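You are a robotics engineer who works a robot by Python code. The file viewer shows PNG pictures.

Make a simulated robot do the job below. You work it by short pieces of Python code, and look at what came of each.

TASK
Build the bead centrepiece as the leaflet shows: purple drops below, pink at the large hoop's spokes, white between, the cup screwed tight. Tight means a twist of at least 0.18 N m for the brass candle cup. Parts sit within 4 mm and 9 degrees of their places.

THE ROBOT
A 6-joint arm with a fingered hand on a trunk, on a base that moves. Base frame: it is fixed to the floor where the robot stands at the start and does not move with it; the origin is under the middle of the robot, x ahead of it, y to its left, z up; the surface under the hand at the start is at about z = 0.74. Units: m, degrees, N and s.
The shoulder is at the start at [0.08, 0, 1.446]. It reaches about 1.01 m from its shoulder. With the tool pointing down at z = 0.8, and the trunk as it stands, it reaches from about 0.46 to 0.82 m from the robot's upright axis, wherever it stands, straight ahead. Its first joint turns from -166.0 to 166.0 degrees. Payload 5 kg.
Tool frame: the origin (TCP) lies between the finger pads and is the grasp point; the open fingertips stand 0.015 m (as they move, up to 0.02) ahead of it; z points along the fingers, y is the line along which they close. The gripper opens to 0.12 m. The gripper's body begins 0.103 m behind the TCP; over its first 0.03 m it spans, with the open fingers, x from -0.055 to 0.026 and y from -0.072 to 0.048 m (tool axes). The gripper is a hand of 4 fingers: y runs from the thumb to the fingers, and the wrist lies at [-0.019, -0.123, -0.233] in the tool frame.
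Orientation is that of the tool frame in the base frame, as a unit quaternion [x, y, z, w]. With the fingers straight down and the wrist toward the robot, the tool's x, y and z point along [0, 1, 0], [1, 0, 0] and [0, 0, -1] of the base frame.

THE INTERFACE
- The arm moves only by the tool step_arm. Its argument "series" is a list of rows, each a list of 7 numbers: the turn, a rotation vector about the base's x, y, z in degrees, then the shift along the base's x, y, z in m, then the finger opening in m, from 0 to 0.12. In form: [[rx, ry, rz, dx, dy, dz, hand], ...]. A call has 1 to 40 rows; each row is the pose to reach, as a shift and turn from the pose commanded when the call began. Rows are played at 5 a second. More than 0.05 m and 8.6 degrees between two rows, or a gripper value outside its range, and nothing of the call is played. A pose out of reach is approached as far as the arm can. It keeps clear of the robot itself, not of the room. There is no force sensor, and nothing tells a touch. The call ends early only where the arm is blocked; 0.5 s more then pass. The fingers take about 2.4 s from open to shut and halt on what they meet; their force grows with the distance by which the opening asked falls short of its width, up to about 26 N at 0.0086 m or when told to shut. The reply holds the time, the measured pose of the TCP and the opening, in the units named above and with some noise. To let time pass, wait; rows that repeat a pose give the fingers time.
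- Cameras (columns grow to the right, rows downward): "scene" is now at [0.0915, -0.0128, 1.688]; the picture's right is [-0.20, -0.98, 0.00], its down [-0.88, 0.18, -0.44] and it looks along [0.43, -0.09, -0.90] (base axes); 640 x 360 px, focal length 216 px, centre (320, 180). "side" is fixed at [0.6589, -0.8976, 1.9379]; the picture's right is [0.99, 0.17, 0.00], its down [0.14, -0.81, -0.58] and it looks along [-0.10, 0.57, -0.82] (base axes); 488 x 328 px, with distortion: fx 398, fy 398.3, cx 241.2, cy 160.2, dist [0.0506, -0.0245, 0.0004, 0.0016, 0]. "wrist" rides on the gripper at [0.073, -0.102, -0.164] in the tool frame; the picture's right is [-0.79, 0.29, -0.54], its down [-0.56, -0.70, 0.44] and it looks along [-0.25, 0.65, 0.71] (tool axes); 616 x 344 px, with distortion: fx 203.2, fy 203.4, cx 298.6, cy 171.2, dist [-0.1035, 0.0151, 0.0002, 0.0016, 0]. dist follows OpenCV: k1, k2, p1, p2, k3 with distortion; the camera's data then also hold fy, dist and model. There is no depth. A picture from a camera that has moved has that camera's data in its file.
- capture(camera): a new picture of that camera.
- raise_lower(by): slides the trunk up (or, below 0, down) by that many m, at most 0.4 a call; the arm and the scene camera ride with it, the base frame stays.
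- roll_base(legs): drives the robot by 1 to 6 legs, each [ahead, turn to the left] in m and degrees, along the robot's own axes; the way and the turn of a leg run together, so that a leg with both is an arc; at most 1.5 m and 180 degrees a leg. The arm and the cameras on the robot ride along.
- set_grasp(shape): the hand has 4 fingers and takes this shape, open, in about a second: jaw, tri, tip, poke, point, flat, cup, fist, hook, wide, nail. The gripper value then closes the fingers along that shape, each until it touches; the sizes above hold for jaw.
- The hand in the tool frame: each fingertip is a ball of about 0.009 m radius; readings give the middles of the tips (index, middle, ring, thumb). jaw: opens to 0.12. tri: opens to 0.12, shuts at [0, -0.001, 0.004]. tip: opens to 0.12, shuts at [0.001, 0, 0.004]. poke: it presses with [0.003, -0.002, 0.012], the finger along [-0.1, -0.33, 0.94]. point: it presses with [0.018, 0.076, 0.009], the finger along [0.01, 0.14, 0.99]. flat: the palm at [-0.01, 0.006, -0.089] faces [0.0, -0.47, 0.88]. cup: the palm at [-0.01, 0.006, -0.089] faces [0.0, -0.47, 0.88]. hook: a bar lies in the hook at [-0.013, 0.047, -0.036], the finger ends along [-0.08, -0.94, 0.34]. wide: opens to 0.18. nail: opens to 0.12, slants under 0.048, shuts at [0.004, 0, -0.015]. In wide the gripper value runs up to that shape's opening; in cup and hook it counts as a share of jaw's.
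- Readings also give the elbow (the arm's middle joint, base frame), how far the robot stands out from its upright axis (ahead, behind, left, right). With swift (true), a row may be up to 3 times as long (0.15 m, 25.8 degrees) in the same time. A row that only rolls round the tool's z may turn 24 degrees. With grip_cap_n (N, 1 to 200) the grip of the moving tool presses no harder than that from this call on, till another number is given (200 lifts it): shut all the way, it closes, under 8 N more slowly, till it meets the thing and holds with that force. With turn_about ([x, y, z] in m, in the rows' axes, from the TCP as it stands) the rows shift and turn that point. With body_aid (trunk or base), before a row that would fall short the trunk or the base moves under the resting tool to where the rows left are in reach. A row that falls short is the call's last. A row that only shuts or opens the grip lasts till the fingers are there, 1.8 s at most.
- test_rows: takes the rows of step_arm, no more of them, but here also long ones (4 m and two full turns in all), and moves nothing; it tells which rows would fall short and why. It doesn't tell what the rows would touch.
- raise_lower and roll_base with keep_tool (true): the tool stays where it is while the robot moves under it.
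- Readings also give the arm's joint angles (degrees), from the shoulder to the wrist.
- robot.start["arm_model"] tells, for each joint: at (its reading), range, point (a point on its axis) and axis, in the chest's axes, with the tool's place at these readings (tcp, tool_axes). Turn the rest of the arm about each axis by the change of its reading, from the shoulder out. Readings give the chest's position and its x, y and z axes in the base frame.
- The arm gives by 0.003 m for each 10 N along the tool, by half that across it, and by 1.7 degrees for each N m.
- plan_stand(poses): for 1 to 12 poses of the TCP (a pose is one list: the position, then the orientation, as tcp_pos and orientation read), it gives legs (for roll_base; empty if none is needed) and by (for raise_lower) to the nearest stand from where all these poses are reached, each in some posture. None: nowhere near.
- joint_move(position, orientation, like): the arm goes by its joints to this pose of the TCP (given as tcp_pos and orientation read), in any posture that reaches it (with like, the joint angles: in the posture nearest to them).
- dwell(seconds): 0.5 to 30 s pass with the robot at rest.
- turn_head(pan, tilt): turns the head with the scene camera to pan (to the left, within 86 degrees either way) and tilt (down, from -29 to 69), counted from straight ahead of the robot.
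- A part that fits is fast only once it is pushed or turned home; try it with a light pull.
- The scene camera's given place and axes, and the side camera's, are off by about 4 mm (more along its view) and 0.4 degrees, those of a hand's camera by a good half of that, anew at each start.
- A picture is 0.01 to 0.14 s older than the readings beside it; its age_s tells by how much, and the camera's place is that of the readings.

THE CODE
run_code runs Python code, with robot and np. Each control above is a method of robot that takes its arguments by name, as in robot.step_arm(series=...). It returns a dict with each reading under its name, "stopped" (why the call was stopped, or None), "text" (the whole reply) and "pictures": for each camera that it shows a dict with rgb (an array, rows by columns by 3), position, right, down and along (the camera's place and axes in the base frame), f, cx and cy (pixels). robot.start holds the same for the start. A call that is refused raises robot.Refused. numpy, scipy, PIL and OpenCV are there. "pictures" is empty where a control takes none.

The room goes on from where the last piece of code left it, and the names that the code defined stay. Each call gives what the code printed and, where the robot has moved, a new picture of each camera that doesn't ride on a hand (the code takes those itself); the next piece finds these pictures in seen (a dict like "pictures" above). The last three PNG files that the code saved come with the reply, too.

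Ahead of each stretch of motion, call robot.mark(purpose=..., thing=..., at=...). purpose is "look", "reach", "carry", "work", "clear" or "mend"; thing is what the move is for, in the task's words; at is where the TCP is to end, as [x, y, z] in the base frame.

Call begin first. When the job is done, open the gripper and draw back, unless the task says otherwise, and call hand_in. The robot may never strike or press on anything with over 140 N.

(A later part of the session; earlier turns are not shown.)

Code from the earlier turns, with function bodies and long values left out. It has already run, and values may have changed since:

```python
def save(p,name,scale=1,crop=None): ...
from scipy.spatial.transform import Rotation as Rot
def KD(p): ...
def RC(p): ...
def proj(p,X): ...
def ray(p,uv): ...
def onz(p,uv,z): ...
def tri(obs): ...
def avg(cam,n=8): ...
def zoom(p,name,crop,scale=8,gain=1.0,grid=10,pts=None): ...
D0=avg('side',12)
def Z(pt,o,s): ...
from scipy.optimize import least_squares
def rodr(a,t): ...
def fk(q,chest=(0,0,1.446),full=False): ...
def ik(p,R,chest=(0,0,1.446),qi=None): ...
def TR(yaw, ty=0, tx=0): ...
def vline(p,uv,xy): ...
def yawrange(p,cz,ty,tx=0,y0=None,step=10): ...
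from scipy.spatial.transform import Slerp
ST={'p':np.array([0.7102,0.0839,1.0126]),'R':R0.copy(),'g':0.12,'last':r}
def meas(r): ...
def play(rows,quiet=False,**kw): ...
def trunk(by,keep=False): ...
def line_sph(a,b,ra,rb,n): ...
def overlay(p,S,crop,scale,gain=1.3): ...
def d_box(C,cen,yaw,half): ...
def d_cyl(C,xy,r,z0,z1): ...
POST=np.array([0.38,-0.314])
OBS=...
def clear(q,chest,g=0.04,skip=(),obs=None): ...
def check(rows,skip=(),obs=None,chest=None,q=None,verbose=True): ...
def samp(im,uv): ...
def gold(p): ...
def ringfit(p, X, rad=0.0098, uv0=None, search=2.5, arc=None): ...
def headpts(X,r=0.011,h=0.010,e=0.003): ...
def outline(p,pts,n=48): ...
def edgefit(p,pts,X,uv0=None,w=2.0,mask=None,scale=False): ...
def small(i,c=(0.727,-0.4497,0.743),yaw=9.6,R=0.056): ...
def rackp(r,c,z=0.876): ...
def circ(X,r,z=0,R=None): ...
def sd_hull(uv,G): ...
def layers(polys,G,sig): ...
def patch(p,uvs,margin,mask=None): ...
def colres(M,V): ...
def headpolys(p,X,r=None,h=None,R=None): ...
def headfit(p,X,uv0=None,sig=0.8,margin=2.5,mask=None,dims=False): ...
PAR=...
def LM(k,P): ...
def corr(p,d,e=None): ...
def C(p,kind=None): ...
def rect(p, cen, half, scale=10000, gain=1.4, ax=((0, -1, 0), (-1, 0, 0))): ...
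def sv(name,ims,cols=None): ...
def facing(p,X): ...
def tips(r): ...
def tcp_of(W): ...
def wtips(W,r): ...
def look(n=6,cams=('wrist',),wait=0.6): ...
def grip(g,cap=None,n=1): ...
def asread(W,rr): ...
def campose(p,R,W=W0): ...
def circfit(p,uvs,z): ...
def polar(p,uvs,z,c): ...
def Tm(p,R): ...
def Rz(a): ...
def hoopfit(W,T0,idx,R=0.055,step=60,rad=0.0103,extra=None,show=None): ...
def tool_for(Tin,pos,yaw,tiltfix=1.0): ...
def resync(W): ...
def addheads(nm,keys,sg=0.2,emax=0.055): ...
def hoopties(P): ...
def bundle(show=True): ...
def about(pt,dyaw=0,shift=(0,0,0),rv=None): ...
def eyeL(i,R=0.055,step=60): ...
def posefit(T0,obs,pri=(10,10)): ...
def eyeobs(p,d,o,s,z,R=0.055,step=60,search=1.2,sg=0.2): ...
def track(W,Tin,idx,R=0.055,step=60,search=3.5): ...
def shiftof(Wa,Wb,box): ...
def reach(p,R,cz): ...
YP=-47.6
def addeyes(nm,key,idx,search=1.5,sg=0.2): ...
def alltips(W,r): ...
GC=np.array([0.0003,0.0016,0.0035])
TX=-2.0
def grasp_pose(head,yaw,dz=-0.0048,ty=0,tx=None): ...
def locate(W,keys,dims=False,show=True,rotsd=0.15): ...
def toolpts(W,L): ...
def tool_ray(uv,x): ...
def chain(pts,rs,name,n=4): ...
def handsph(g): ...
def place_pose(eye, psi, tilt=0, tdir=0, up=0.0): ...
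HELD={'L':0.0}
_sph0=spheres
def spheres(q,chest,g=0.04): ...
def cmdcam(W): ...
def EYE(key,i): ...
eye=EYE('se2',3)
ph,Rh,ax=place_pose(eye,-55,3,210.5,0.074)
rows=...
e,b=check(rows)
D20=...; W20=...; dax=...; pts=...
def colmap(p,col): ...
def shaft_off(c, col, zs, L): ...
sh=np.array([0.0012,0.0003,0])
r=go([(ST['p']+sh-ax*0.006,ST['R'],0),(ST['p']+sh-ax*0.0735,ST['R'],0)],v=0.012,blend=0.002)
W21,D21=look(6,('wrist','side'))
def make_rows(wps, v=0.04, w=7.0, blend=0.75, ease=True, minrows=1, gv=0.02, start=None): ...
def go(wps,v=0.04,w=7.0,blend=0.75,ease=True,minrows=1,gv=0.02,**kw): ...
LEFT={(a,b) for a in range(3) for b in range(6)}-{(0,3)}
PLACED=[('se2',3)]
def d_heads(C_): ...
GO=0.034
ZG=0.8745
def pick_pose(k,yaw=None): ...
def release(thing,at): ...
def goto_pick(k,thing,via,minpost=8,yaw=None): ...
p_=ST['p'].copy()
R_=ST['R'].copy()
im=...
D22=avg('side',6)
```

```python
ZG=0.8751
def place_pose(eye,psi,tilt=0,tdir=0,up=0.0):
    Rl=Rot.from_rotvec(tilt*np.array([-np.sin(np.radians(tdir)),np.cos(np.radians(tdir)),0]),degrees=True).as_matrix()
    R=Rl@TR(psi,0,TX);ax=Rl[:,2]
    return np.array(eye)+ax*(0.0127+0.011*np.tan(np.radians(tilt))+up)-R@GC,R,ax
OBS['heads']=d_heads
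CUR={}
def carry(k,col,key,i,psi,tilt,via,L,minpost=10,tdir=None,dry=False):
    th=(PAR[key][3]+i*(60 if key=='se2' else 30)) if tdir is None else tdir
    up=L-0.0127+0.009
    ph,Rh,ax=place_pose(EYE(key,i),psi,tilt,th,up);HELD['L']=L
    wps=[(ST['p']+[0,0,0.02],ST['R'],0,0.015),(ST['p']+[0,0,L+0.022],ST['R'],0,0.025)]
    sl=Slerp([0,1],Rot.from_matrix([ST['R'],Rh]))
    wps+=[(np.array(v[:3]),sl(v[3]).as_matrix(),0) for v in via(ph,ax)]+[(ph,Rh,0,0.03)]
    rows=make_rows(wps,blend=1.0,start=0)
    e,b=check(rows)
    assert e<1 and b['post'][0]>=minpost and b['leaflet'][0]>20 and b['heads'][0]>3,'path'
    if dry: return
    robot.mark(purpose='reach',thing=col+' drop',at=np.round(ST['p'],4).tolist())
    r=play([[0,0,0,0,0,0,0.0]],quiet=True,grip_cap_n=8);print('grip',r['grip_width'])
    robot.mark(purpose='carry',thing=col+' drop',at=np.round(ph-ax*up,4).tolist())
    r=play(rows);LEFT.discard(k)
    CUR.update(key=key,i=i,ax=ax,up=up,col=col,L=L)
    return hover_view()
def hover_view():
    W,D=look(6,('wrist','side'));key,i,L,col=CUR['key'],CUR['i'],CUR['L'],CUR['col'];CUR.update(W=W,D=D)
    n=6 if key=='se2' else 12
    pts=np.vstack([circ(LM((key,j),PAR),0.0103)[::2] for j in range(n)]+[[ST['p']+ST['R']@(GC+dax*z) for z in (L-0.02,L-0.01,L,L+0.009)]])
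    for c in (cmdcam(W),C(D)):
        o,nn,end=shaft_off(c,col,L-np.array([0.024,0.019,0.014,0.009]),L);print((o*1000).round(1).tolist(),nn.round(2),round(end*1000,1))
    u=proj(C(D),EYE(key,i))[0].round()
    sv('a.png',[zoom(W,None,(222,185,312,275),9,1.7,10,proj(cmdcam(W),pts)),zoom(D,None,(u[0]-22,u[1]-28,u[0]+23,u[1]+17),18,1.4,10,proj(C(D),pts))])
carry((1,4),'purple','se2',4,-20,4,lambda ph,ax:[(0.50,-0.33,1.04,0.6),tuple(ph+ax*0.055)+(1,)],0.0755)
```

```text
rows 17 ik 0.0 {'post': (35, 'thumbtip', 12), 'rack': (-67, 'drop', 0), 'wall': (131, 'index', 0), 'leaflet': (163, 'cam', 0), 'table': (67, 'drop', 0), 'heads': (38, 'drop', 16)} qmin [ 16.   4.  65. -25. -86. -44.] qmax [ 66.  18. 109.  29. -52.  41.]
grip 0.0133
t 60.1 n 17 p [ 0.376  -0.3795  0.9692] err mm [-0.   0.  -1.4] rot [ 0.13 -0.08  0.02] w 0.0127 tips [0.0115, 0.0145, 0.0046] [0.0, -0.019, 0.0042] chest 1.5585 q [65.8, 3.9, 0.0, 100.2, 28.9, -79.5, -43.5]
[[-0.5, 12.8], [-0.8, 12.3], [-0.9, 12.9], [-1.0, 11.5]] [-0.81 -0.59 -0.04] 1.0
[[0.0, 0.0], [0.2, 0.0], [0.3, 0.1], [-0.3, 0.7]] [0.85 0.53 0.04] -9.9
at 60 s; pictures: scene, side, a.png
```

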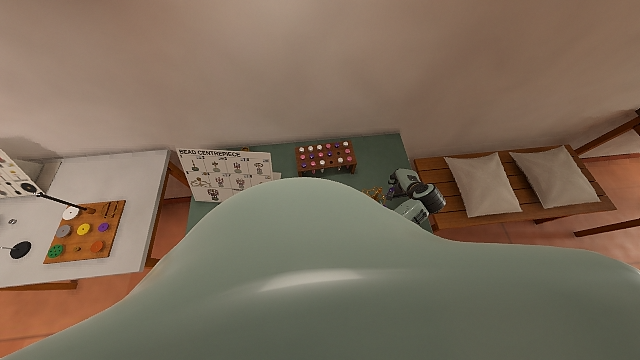

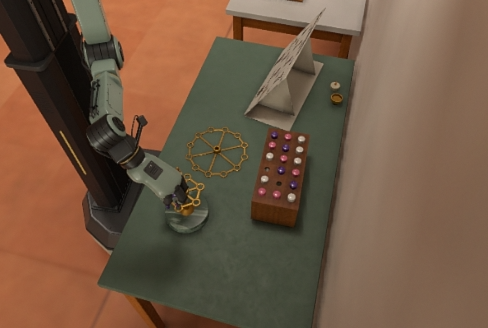

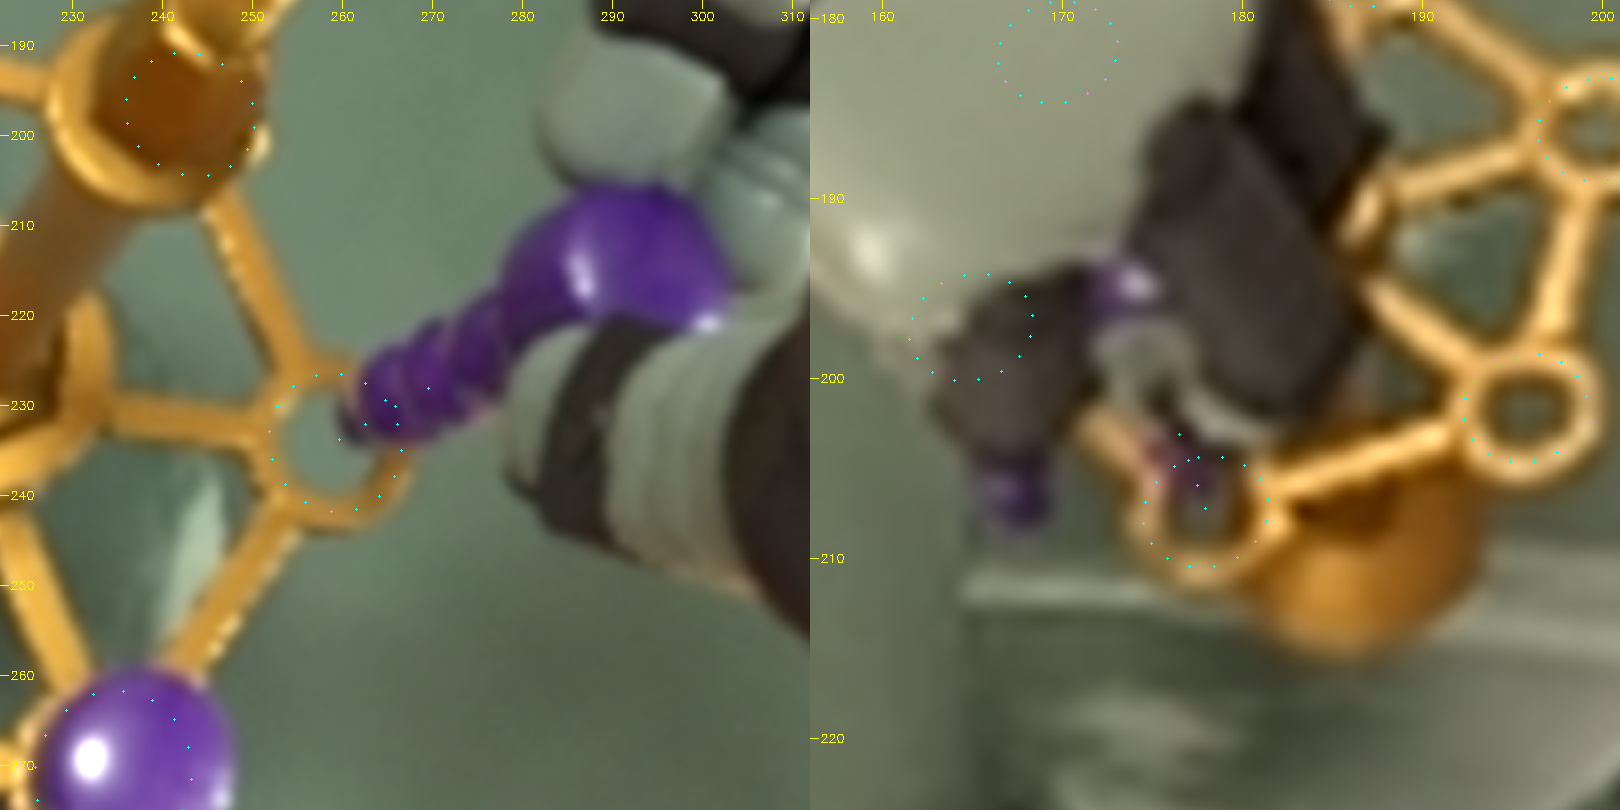

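```python
def insert(sh=(0,0,0),extra=0.0):
    ax,up=CUR['ax'],CUR['up'];sh=np.array(sh,float)*1e-3;p=ST['p']+sh
    wps=([(p-ax*0.005,ST['R'],0,0.008)] if np.linalg.norm(sh)>3e-4 else [])+[(p-ax*0.022,ST['R'],0,0.010),(p-ax*(up-0.012),ST['R'],0,0.018),(p-ax*(up+extra),ST['R'],0,0.010)]
    r=go(wps,blend=0.5)
    W=look(4);a,b=CUR['W']['f32'][205:219,286:301],W['f32'][205:219,286:301]
    ch=lambda f:np.log(f+10)-np.log(f+10).mean(-1,keepdims=True)
    d=np.median(np.abs(ch(a)-ch(b)).sum(-1));err=np.linalg.norm(meas(r)[0]-ST['p'])
    print('head change',round(float(d),3),'err',round(err*1000,1));CUR['W2']=W
    im=zoom(W,None,(235,165,335,265),6,1.7,10,proj(cmdcam(W),circ(LM((CUR['key'],CUR['i']),PAR),0.0103)[::2]))
    ok=d<0.22 and err<0.005 and not r['stopped'] and 0.008<r['grip_width']<0.02
    if not ok: sv('a.png',[im])
    assert ok,'insert'
    PLACED.append((CUR['key'],CUR['i']));return im
def next_pick(k,thing,via,im,rise=0.145,box=(145,150,220,235),**kw):
    p_=ST['p'].copy();R_=ST['R'].copy();ax=CUR['ax']
    release(CUR['col']+' drop',p_+ax*rise)
    W,im2=goto_pick(k,thing,[(p_+ax*0.03,R_,GO,0.02),(p_+ax*rise,R_,GO)]+via,**kw)
    D=avg('side',6);sv('a.png',[im,im2,zoom(D,None,box,600/(box[3]-box[1]),1.4,10)])
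im=insert((-0.7,-0.5,0))
next_pick((1,3),'purple drop',[((0.50,-0.30,1.04),TR(-38,0,TX),GO)],im,rise=0.13)
```

```text
t 61.9 n 8 p [ 0.375  -0.3753  0.8984] err mm [-0.3 -0.3 -0.6] rot [ 0.13 -0.08  0.02] w 0.0126 tips [0.0115, 0.0145, 0.0046] [0.0, -0.019, 0.0042] chest 1.5585 q [65.6, 2.9, 0.0, 89.6, 30.4, -69.1, -49.3]
head change 0.021 err 0.7
rows 19 ik 0.0 {'post': (22, 'thumbtip', 5), 'rack': (-13, 'thumbtip', 18), 'wall': (131, 'index', 15), 'leaflet': (118, 'cam', 18), 'table': (121, 'thumbtip', 18), 'heads': (5, 'indextip', 0)} qmin [ 11.   3.  67. -28. -86. -49.] qmax [ 66.  17. 113.  30. -54.  47.]
t 67.4 n 19 p [ 0.6625 -0.177   0.8741] err mm [-0.4  0.5 -1. ] rot [-0.3  -0.08 -0.2 ] w 0.0316 tips [0.0116, 0.0262, 0.0053] [-0.0003, -0.0273, 0.0033] chest 1.5585 q [11.0, 16.9, 0.0, 66.8, -27.9, -54.0, 47.4]
n 7 true-cam [ 0.84 -0.13  0.05  0.01 -0.01 -0.14] rms 0.18
at 67 s; pictures: scene, side, a.png
```

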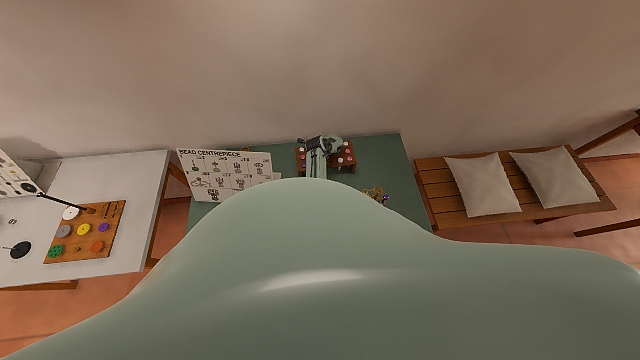

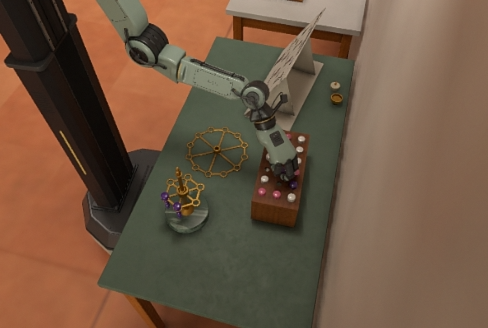

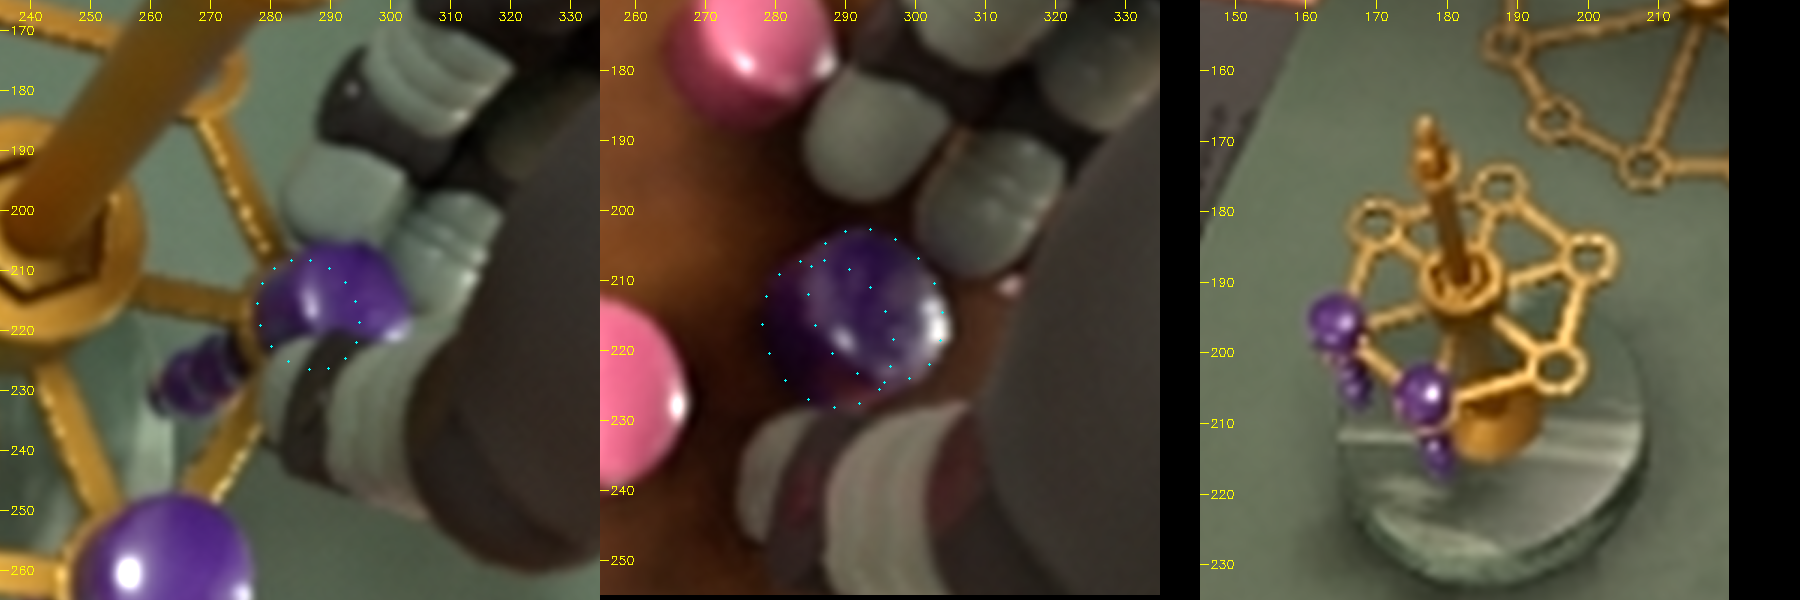

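```python
def rehoop(p,key,idx,search=1.2,apply=True):
    c=C(p);U=[];I=[]
    for i in idx:
        X=LM((key,i),PAR);U.append(ringfit(c,X,0.0103,None,search));I.append(i)
    U=np.array(U);b=PAR[key].copy()
    def f(x):
        P={key:b+[x[0]*1e-3,x[1]*1e-3,0,x[2],0]};return np.r_[(proj(c,[LM((key,i),P) for i in I])-U).ravel()/0.15,x[:2]/1.0,x[2]/5]
    s=least_squares(f,np.zeros(3),loss='soft_l1');print('hoop moved',s.x.round(2),'res',(s.fun[:-3]*0.15).round(2))
    if apply: PAR[key]=b+[s.x[0]*1e-3,s.x[1]*1e-3,0,s.x[2],0]
rehoop(avg('side',8),'se2',(0,1,2,5))
carry((1,3),'purple','se2',2,-105,4,lambda ph,ax:[(0.46,-0.225,1.04,0.6),tuple(ph+ax*0.06+[0,0.012,0])+(1,)],0.0755)
```

```text
hoop moved [-0.13 -0.14 -1.45] res [ 0.1  -0.03 -0.07  0.07  0.05  0.   -0.06 -0.04]
rows 18 ik 0.0 {'post': (29, 'indextip', 17), 'rack': (-66, 'drop', 0), 'wall': (133, 'index', 0), 'leaflet': (119, 'cam', 0), 'table': (68, 'drop', 0), 'heads': (38, 'drop', 17)} qmin [ 11. -13.  68. -38. -97.  39.] qmax [ 31.  17. 125. -24. -55.  72.]
grip 0.0154
t 73.0 n 18 p [ 0.3242 -0.2841  0.9705] err mm [-0.5  1.5 -0. ] rot [ 0.24 -0.06  0.13] w 0.0 tips [0.0118, 0.0073, 0.0052] [0.0, -0.0077, 0.0035] chest 1.5585 q [30.7, -12.9, 0.0, 116.6, -37.2, -88.1, 71.6]
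[[0.0, 0.0], [0.0, 0.0], [0.0, 0.0], [0.0, 0.0]] [-0.66  0.75 -0.07] -12.0
[[0.0, 0.0], [0.0, 0.0], [0.0, 0.0], [0.0, 0.0]] [0.86 0.52 0.03] -12.0
at 73 s; pictures: scene, side, a.png
```

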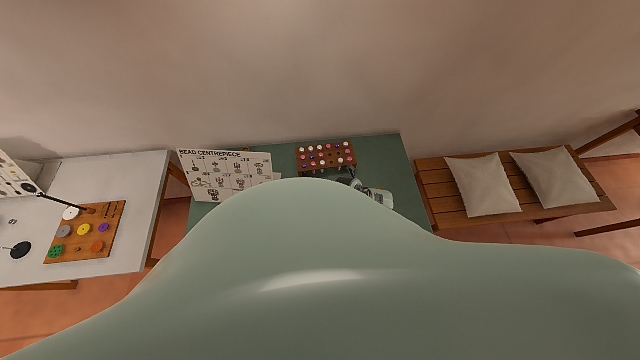

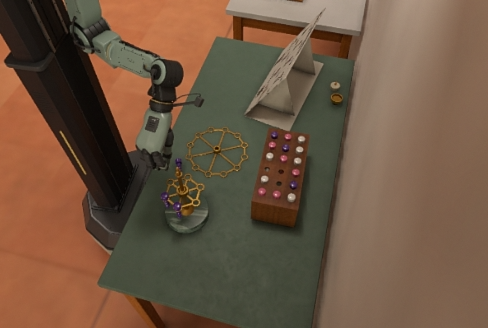

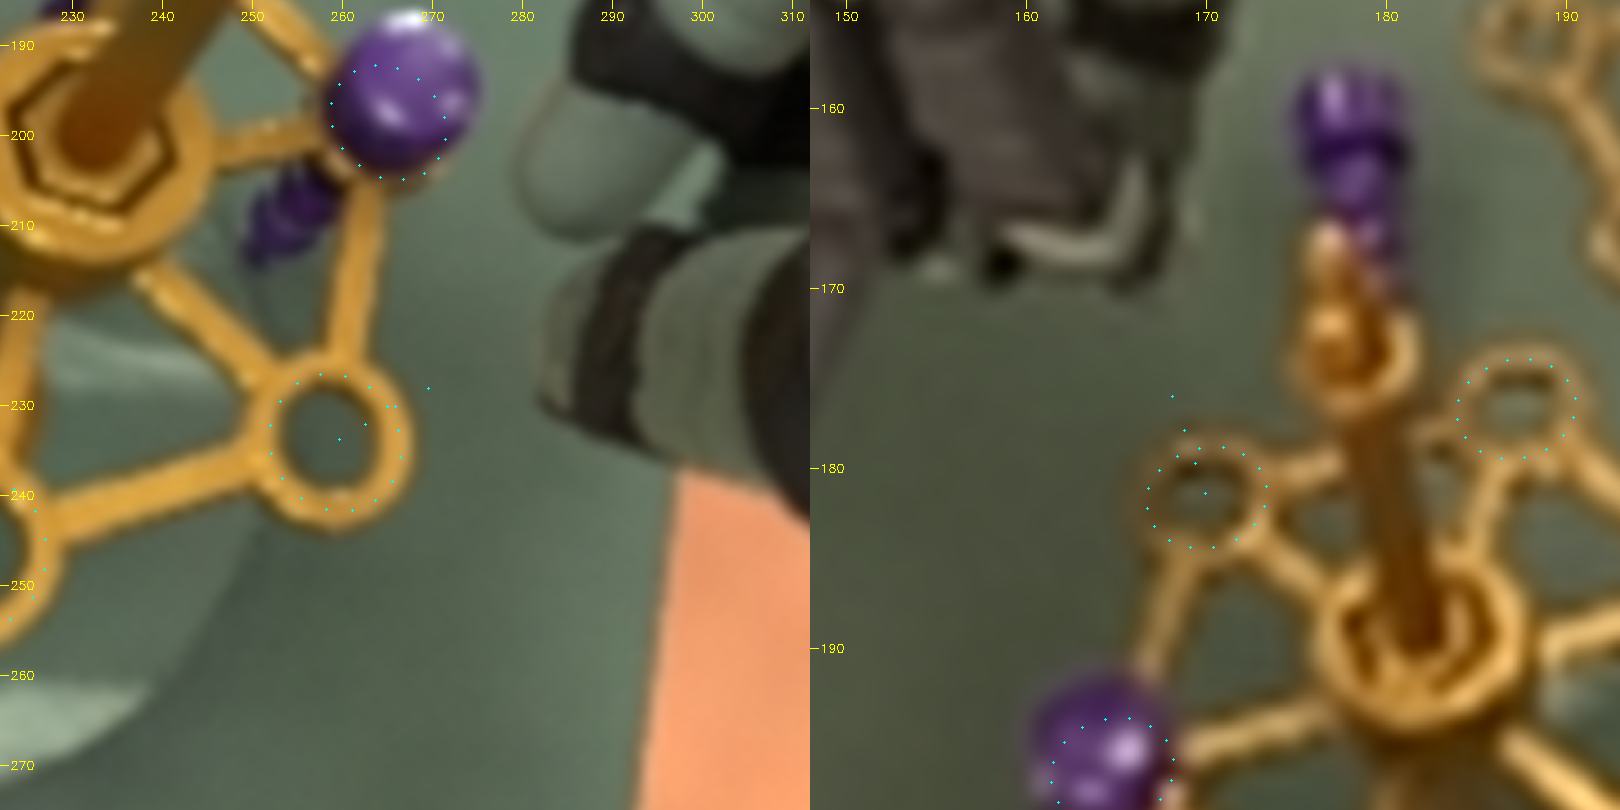

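```python
HELD['L']=0
Wm,Dm_,Sm=look(10,('wrist','side','scene'))
zoom(Wm,'a.png',(0,0,616,344),2.2,1.5,50)
zoom(Dm_,'b.png',(165,148,200,183),28,1.4,5)
print(onz(C(Dm_),[(178,160.5)],0.752),onz(C(Dm_),[(180,170.5)],0.744))
print(proj(cmdcam(Wm),onz(C(Dm_),[(178,160.5),(180,170.5)],0.75)))
print('front edge',onz(C(D0),[(296/3,853/3),(600/3,212/3)],0.74))
```

```text
[[ 0.2936 -0.1242  0.752 ]] [[ 0.3096 -0.16    0.744 ]]
[[236.4997 370.0006]
 [229.2869 338.1704]]
front edge [[ 0.1752 -0.5932  0.74  ]
 [ 0.2608  0.3593  0.74  ]]
at 73 s; pictures: a.png, b.png
```

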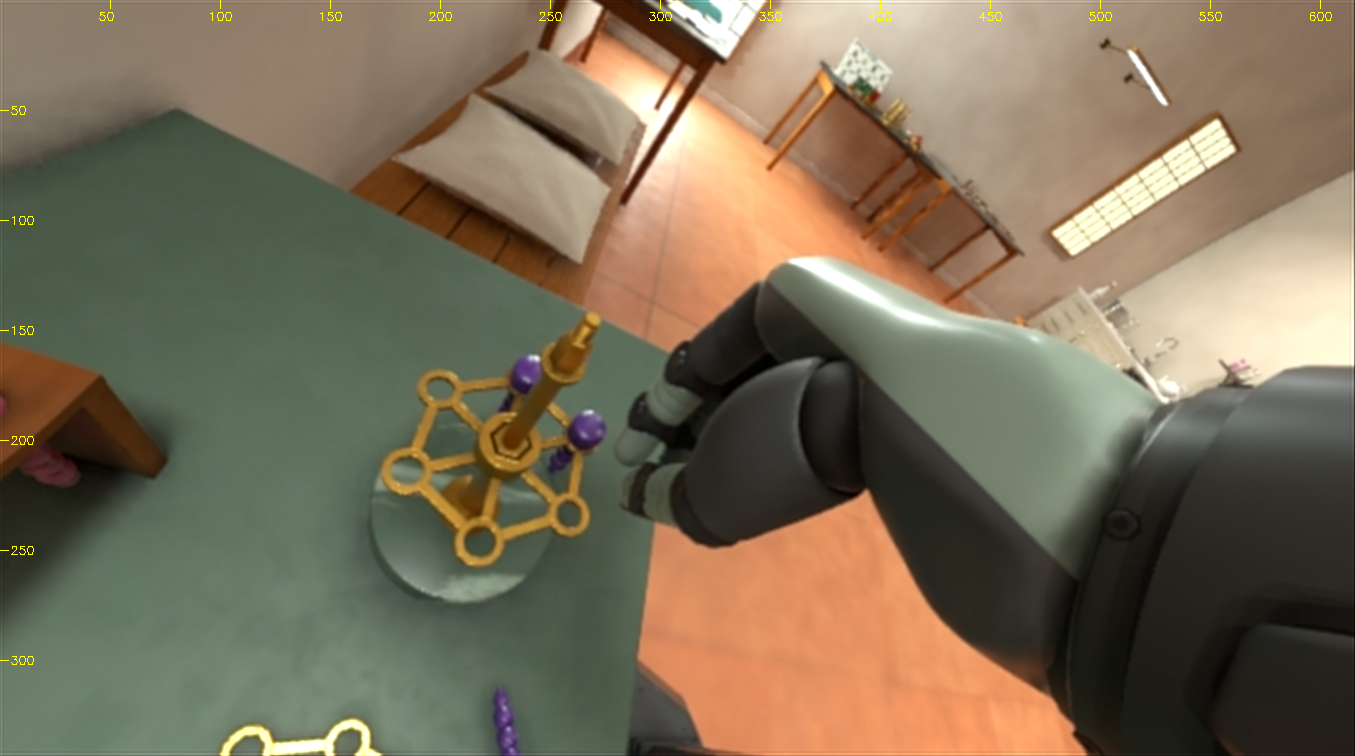

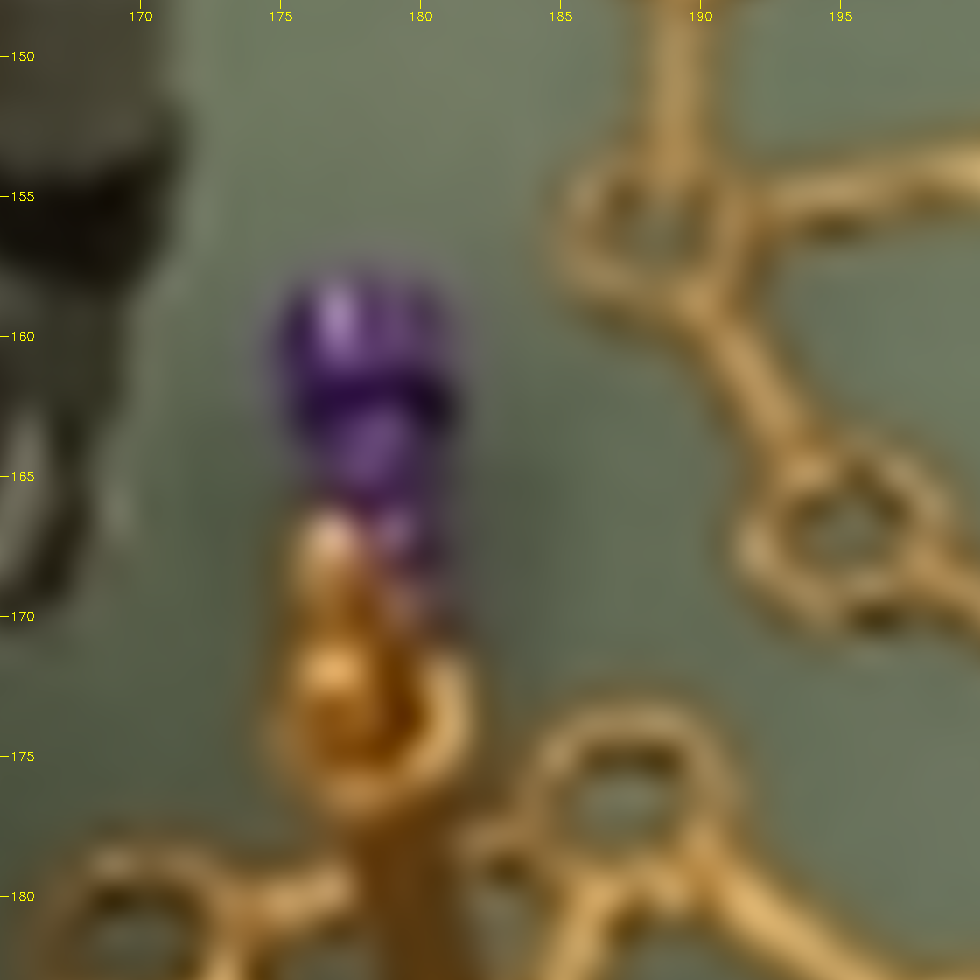

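```python
cW=cmdcam(Wm)
zoom(Wm,'a.png',(205,300,255,344),16,1.5,5)
fh=onz(C(Dm_),[(178,160.5)],0.7517)[0];ft=onz(cW,[(227.7,312.3)],0.744)[0];fm=onz(cW,[(230.8,340)],0.747)[0]
print(fh,ft,fm,np.degrees(np.arctan2(*(ft-fh)[1::-1])),np.degrees(np.arctan2(*(ft-fm)[1::-1])),np.linalg.norm(ft-fh))
def test_pose(p,R,g=0.034):
    rv=Rot.from_matrix(R@ST['R'].T).as_rotvec(degrees=True)
    return robot.test_rows(series=[[float(x) for x in np.r_[rv,np.array(p)-ST['p'],g]]])['text']
qn=np.array(ST['last']['joint angles'])
def walk(p,R,q=None,cz=1.5585,n=6,p0=None,R0_=None,bx=0):
    q=qn if q is None else q;pa,Ra=fk(q,(bx,0,cz));sl=Slerp([0,1],Rot.from_matrix([Ra,R]))
    for t in np.linspace(0,1,n+1)[1:]: q,e=ik(pa+(np.array(p)-pa)*t,sl(t).as_matrix(),(bx,0,cz),q)
    return q,e
for z in (0.745,0.80,0.85):
    q,e=walk((0.2936,-0.1242,z),TR(-158));print(z,q.round(),round(e,1),fk(q,(0,0,1.5585),True)[2][3])
print(test_pose((0.2936,-0.1242,0.745),TR(-158)))
print(test_pose((0.2936,-0.1242,0.745),TR(22)))
def SIDE(phi,pitch=0): return TR(phi+90,-90+pitch)
print(SIDE(0))
for i,phis in ((0,(-90,-105,-120,-135)),(1,(-60,-90,-120)),(2,(-20,0,15))):
    for phi in phis:
        R=SIDE(phi);p=EYE('se2',i)+[0,0,0.008]+R[:,2]*0.012
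        best=None
        for q5 in (-90,0,90):
          for q7 in (-120,0,120):
            q,e=ik(p,R,(0,0,1.5585),[20,0,0,70,q5,-40,q7])
            if e<0.5 and q[5]<0: best=q
        print(i,phi,None if best is None else (best.round(),fk(best,(0,0,1.5585),True)[2][3].round(2)))
```

```text
[ 0.2936 -0.124   0.7517] [ 0.3192 -0.1993  0.744 ] [ 0.3077 -0.1612  0.747 ] -71.16881861386135 -73.19192606610576 0.07987214733065362
0.745 [ 11.  -1.   0.  67. -19. -98. 150.] 0.0 [ 0.1102 -0.0057  1.1508]
0.8 [  11.   -5.    0.   81.  -20. -108.  147.] 0.0 [ 0.0843 -0.0008  1.1496]
0.85 [  11.   -7.    0.   92.  -21. -115.  143.] 4.6 [0.0685 0.0022 1.1498]
every row is in reach
fingertips at the last pose, as now bent (base frame): [[0.291, -0.138, 0.74], [0.283, -0.116, 0.74], [0.289, -0.09, 0.811], [0.301, -0.121, 0.741]]
would fall short: row 1 (row 1: the arm would meet the robot's body; short by 0.257 m and 117.0 degrees; another posture of the arm reaches the last pose; with body_aid the robot looks for a place from which the rows are in reach)
fingertips at the last pose, as now bent (base frame): [[0.295, -0.11, 0.74], [0.303, -0.132, 0.74], [0.297, -0.158, 0.811], [0.286, -0.127, 0.741]]
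[[-0.  0.  1.]
 [ 0.  1. -0.]
 [-1.  0. -0.]]
0 -90 (array([  18.,   -7.,    0.,   59., -131.,  -50.,   54.]), array([0.07, 0.  , 1.15]))
0 -105 (array([   9.,    1.,    0.,   50., -111.,  -66.,   43.]), array([ 0.13, -0.01,  1.15]))
0 -120 (array([  6.,  13.,   0.,  33., -99., -80.,  44.]), array([ 0.21, -0.01,  1.17]))
0 -135 None
1 -60 (array([ 59., -17.,   0.,  67., 132., -52., 125.]), array([0.04, 0.07, 1.16]))
1 -90 (array([  14.,  -14.,    0.,   65., -128.,  -53.,   52.]), array([0.02, 0.01, 1.15]))
1 -120 (array([  2.,   4.,   0.,  47., -96., -83.,  40.]), array([ 0.14, -0.  ,  1.15]))
2 -20 (array([  90.,    9.,    0.,   40.,   79., -103.,  138.]), array([ 0.08, -0.1 ,  1.16]))
2 0 None
2 15 None
at 73 s; pictures: scene, side, a.png
```

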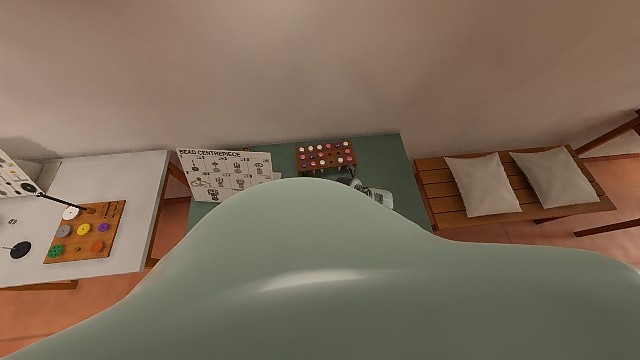

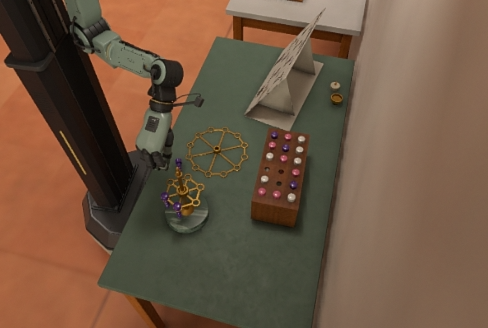

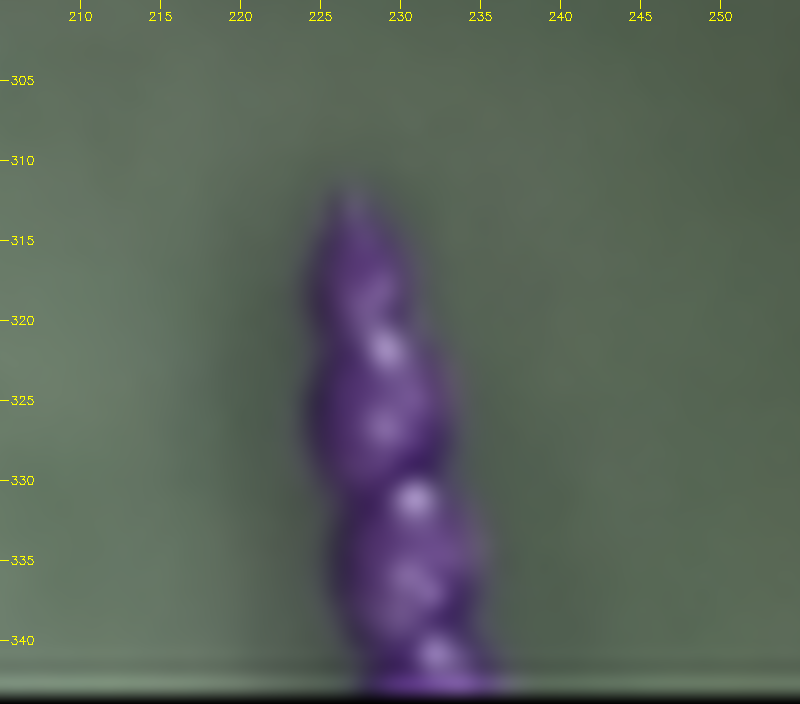

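```python
OBS['hoop1']=lambda C_:d_cyl(C_,POST,0.069,0.877,0.883)
OBS['base']=lambda C_:d_cyl(C_,POST,0.07,0.74,0.765)
PSI=-162
ph=np.array([0.2936,-0.124,0.80])
rows=make_rows([((0.315,-0.19,0.93),TR(-118),0.02),((0.30,-0.14,0.85),TR(-140),0.03),(ph,TR(PSI),0.034)],blend=1.0,start=0)
e,b=check(rows);t=robot.test_rows(series=rows);print(t['text'])
if e<1 and 'every row' in t['text']:
    robot.mark(purpose='mend',thing='purple drop',at=[0.2936,-0.124,0.745])
    r=play(rows,grip_cap_n=5)
    r=robot.set_grasp(shape='nail');ST['last']=r;ST['g']=0.12;print(r['fingertips'],r['grip_width'])
    Wn,Dn=look(8,('wrist','side'))
    zoom(Wn,'a.png',(170,130,400,320),6,1.7,10,proj(cmdcam(Wn),[fh,ft]))
```

```text
rows 11 ik 0.0 {'post': (33, 'index', 0), 'rack': (178, 'cam', 10), 'wall': (396, 'cam', 4), 'leaflet': (214, 'wrist', 10), 'table': (46, 'indextip', 10), 'heads': (67, 'indextip', 0), 'hoop1': (53, 'indextip', 2), 'base': (124, 'indextip', 7)} qmin [   9.  -14.   81.  -39. -110.   75.] qmax [ 29.  -4. 116. -18. -90. 149.]
every row is in reach
fingertips at the last pose, as now bent (base frame): [[0.29, -0.137, 0.795], [0.284, -0.115, 0.795], [0.291, -0.09, 0.866], [0.301, -0.121, 0.796]]
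t 75.7 n 11 p [ 0.2928 -0.1242  0.7996] err mm [-0.8 -0.2 -0.4] rot [-0.12  0.23  0.14] w 0.0311 tips [0.0107, 0.0264, 0.0046] [-0.0007, -0.0272, 0.0034] chest 1.5585 q [11.7, -4.2, 0.0, 80.9, -18.5, -109.0, 149.2]
[[0.0008, 0.068, 0.0029], [-0.0119, -0.0047, -0.0541], [-0.0332, -0.0089, -0.0652], [0.0004, -0.0689, 0.0023]] 0.1088
at 77 s; pictures: scene, side, a.png
```

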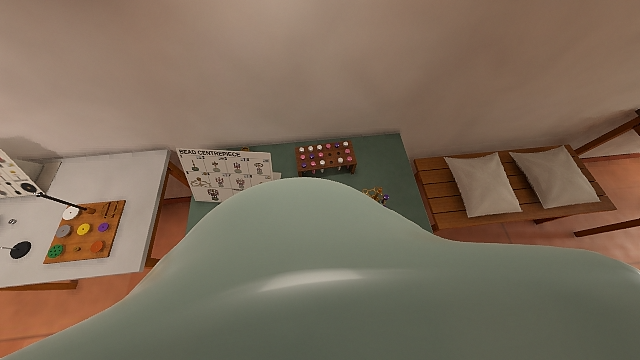

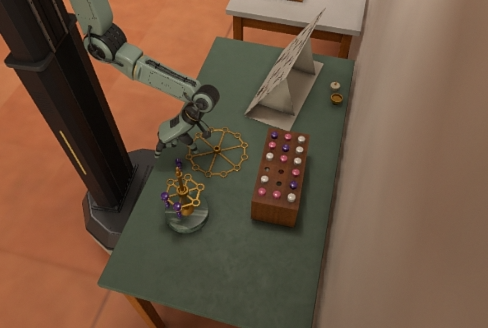

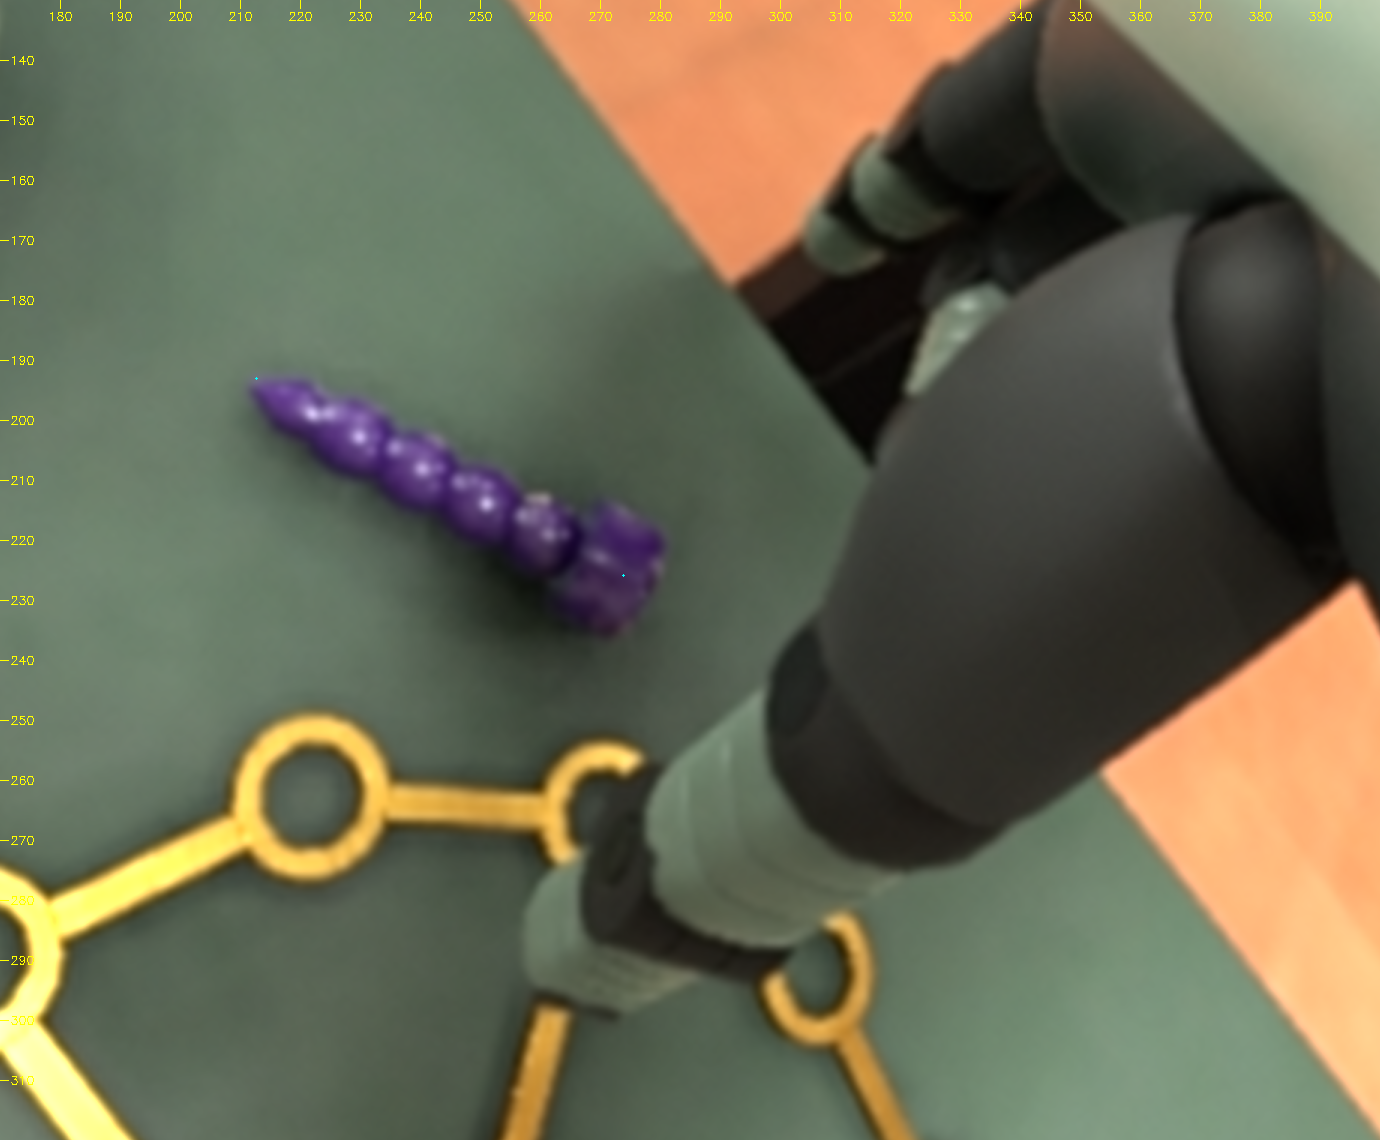

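```python
c=cmdcam(Wn)
fh=onz(c,[(271.4,224.8)],0.7515)[0];ft=onz(c,[(211.3,194.5)],0.7435)[0];print(fh,ft,np.degrees(np.arctan2(*(ft-fh)[1::-1])),np.linalg.norm(ft-fh))
for i in range(12):
    X=LM(('be',i),PAR);u0=proj(c,X)[0]
    if np.linalg.norm(u0-(222,263))<6: print(i,ringfit(c,X,0.0103,None,3)-u0)
PSI=np.degrees(np.arctan2(*(ft-fh)[1::-1]))-90
Rn=TR(PSI)
r=go([(np.r_[fh[:2]-(Rn@[0.003,0,0])[:2],0.775],Rn,0.034)],v=0.012,gv=0.016)
Wn2,Dn2=look(8,('wrist','side'));print(r['fingertips'])
tp_=[ST['p']+ST['R']@np.array(r['fingertips'][k]) for k in (0,3)]
sv('a.png',[zoom(Wn2,None,(230,150,360,280),7,1.9,10,proj(cmdcam(Wn2),[fh,ft]+tp_)),zoom(Dn2,None,(160,120,215,175),16,1.6,10,proj(C(Dn2),tp_))])
```

```text
[ 0.2949 -0.1269  0.7515] [ 0.3214 -0.1988  0.7435] -69.76588990709746 0.07703586033374964
8 [-1.8536  0.7875]
t 78.6 n 7 p [ 0.2927 -0.1242  0.7754] err mm [-1.1 -0.1  0.4] rot [ 0.04  0.25 -0.12] w 0.0388 tips [0.0032, 0.0276, -0.0146] [0.0027, -0.0302, -0.0171] chest 1.5585 q [11.2, -3.0, 0.0, 75.0, -18.9, -104.3, 149.3]
[[0.0032, 0.0276, -0.0146], [-0.0123, -0.0041, -0.0557], [-0.0332, -0.0089, -0.0652], [0.0027, -0.0302, -0.0171]]
at 79 s; pictures: scene, side, a.png
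```

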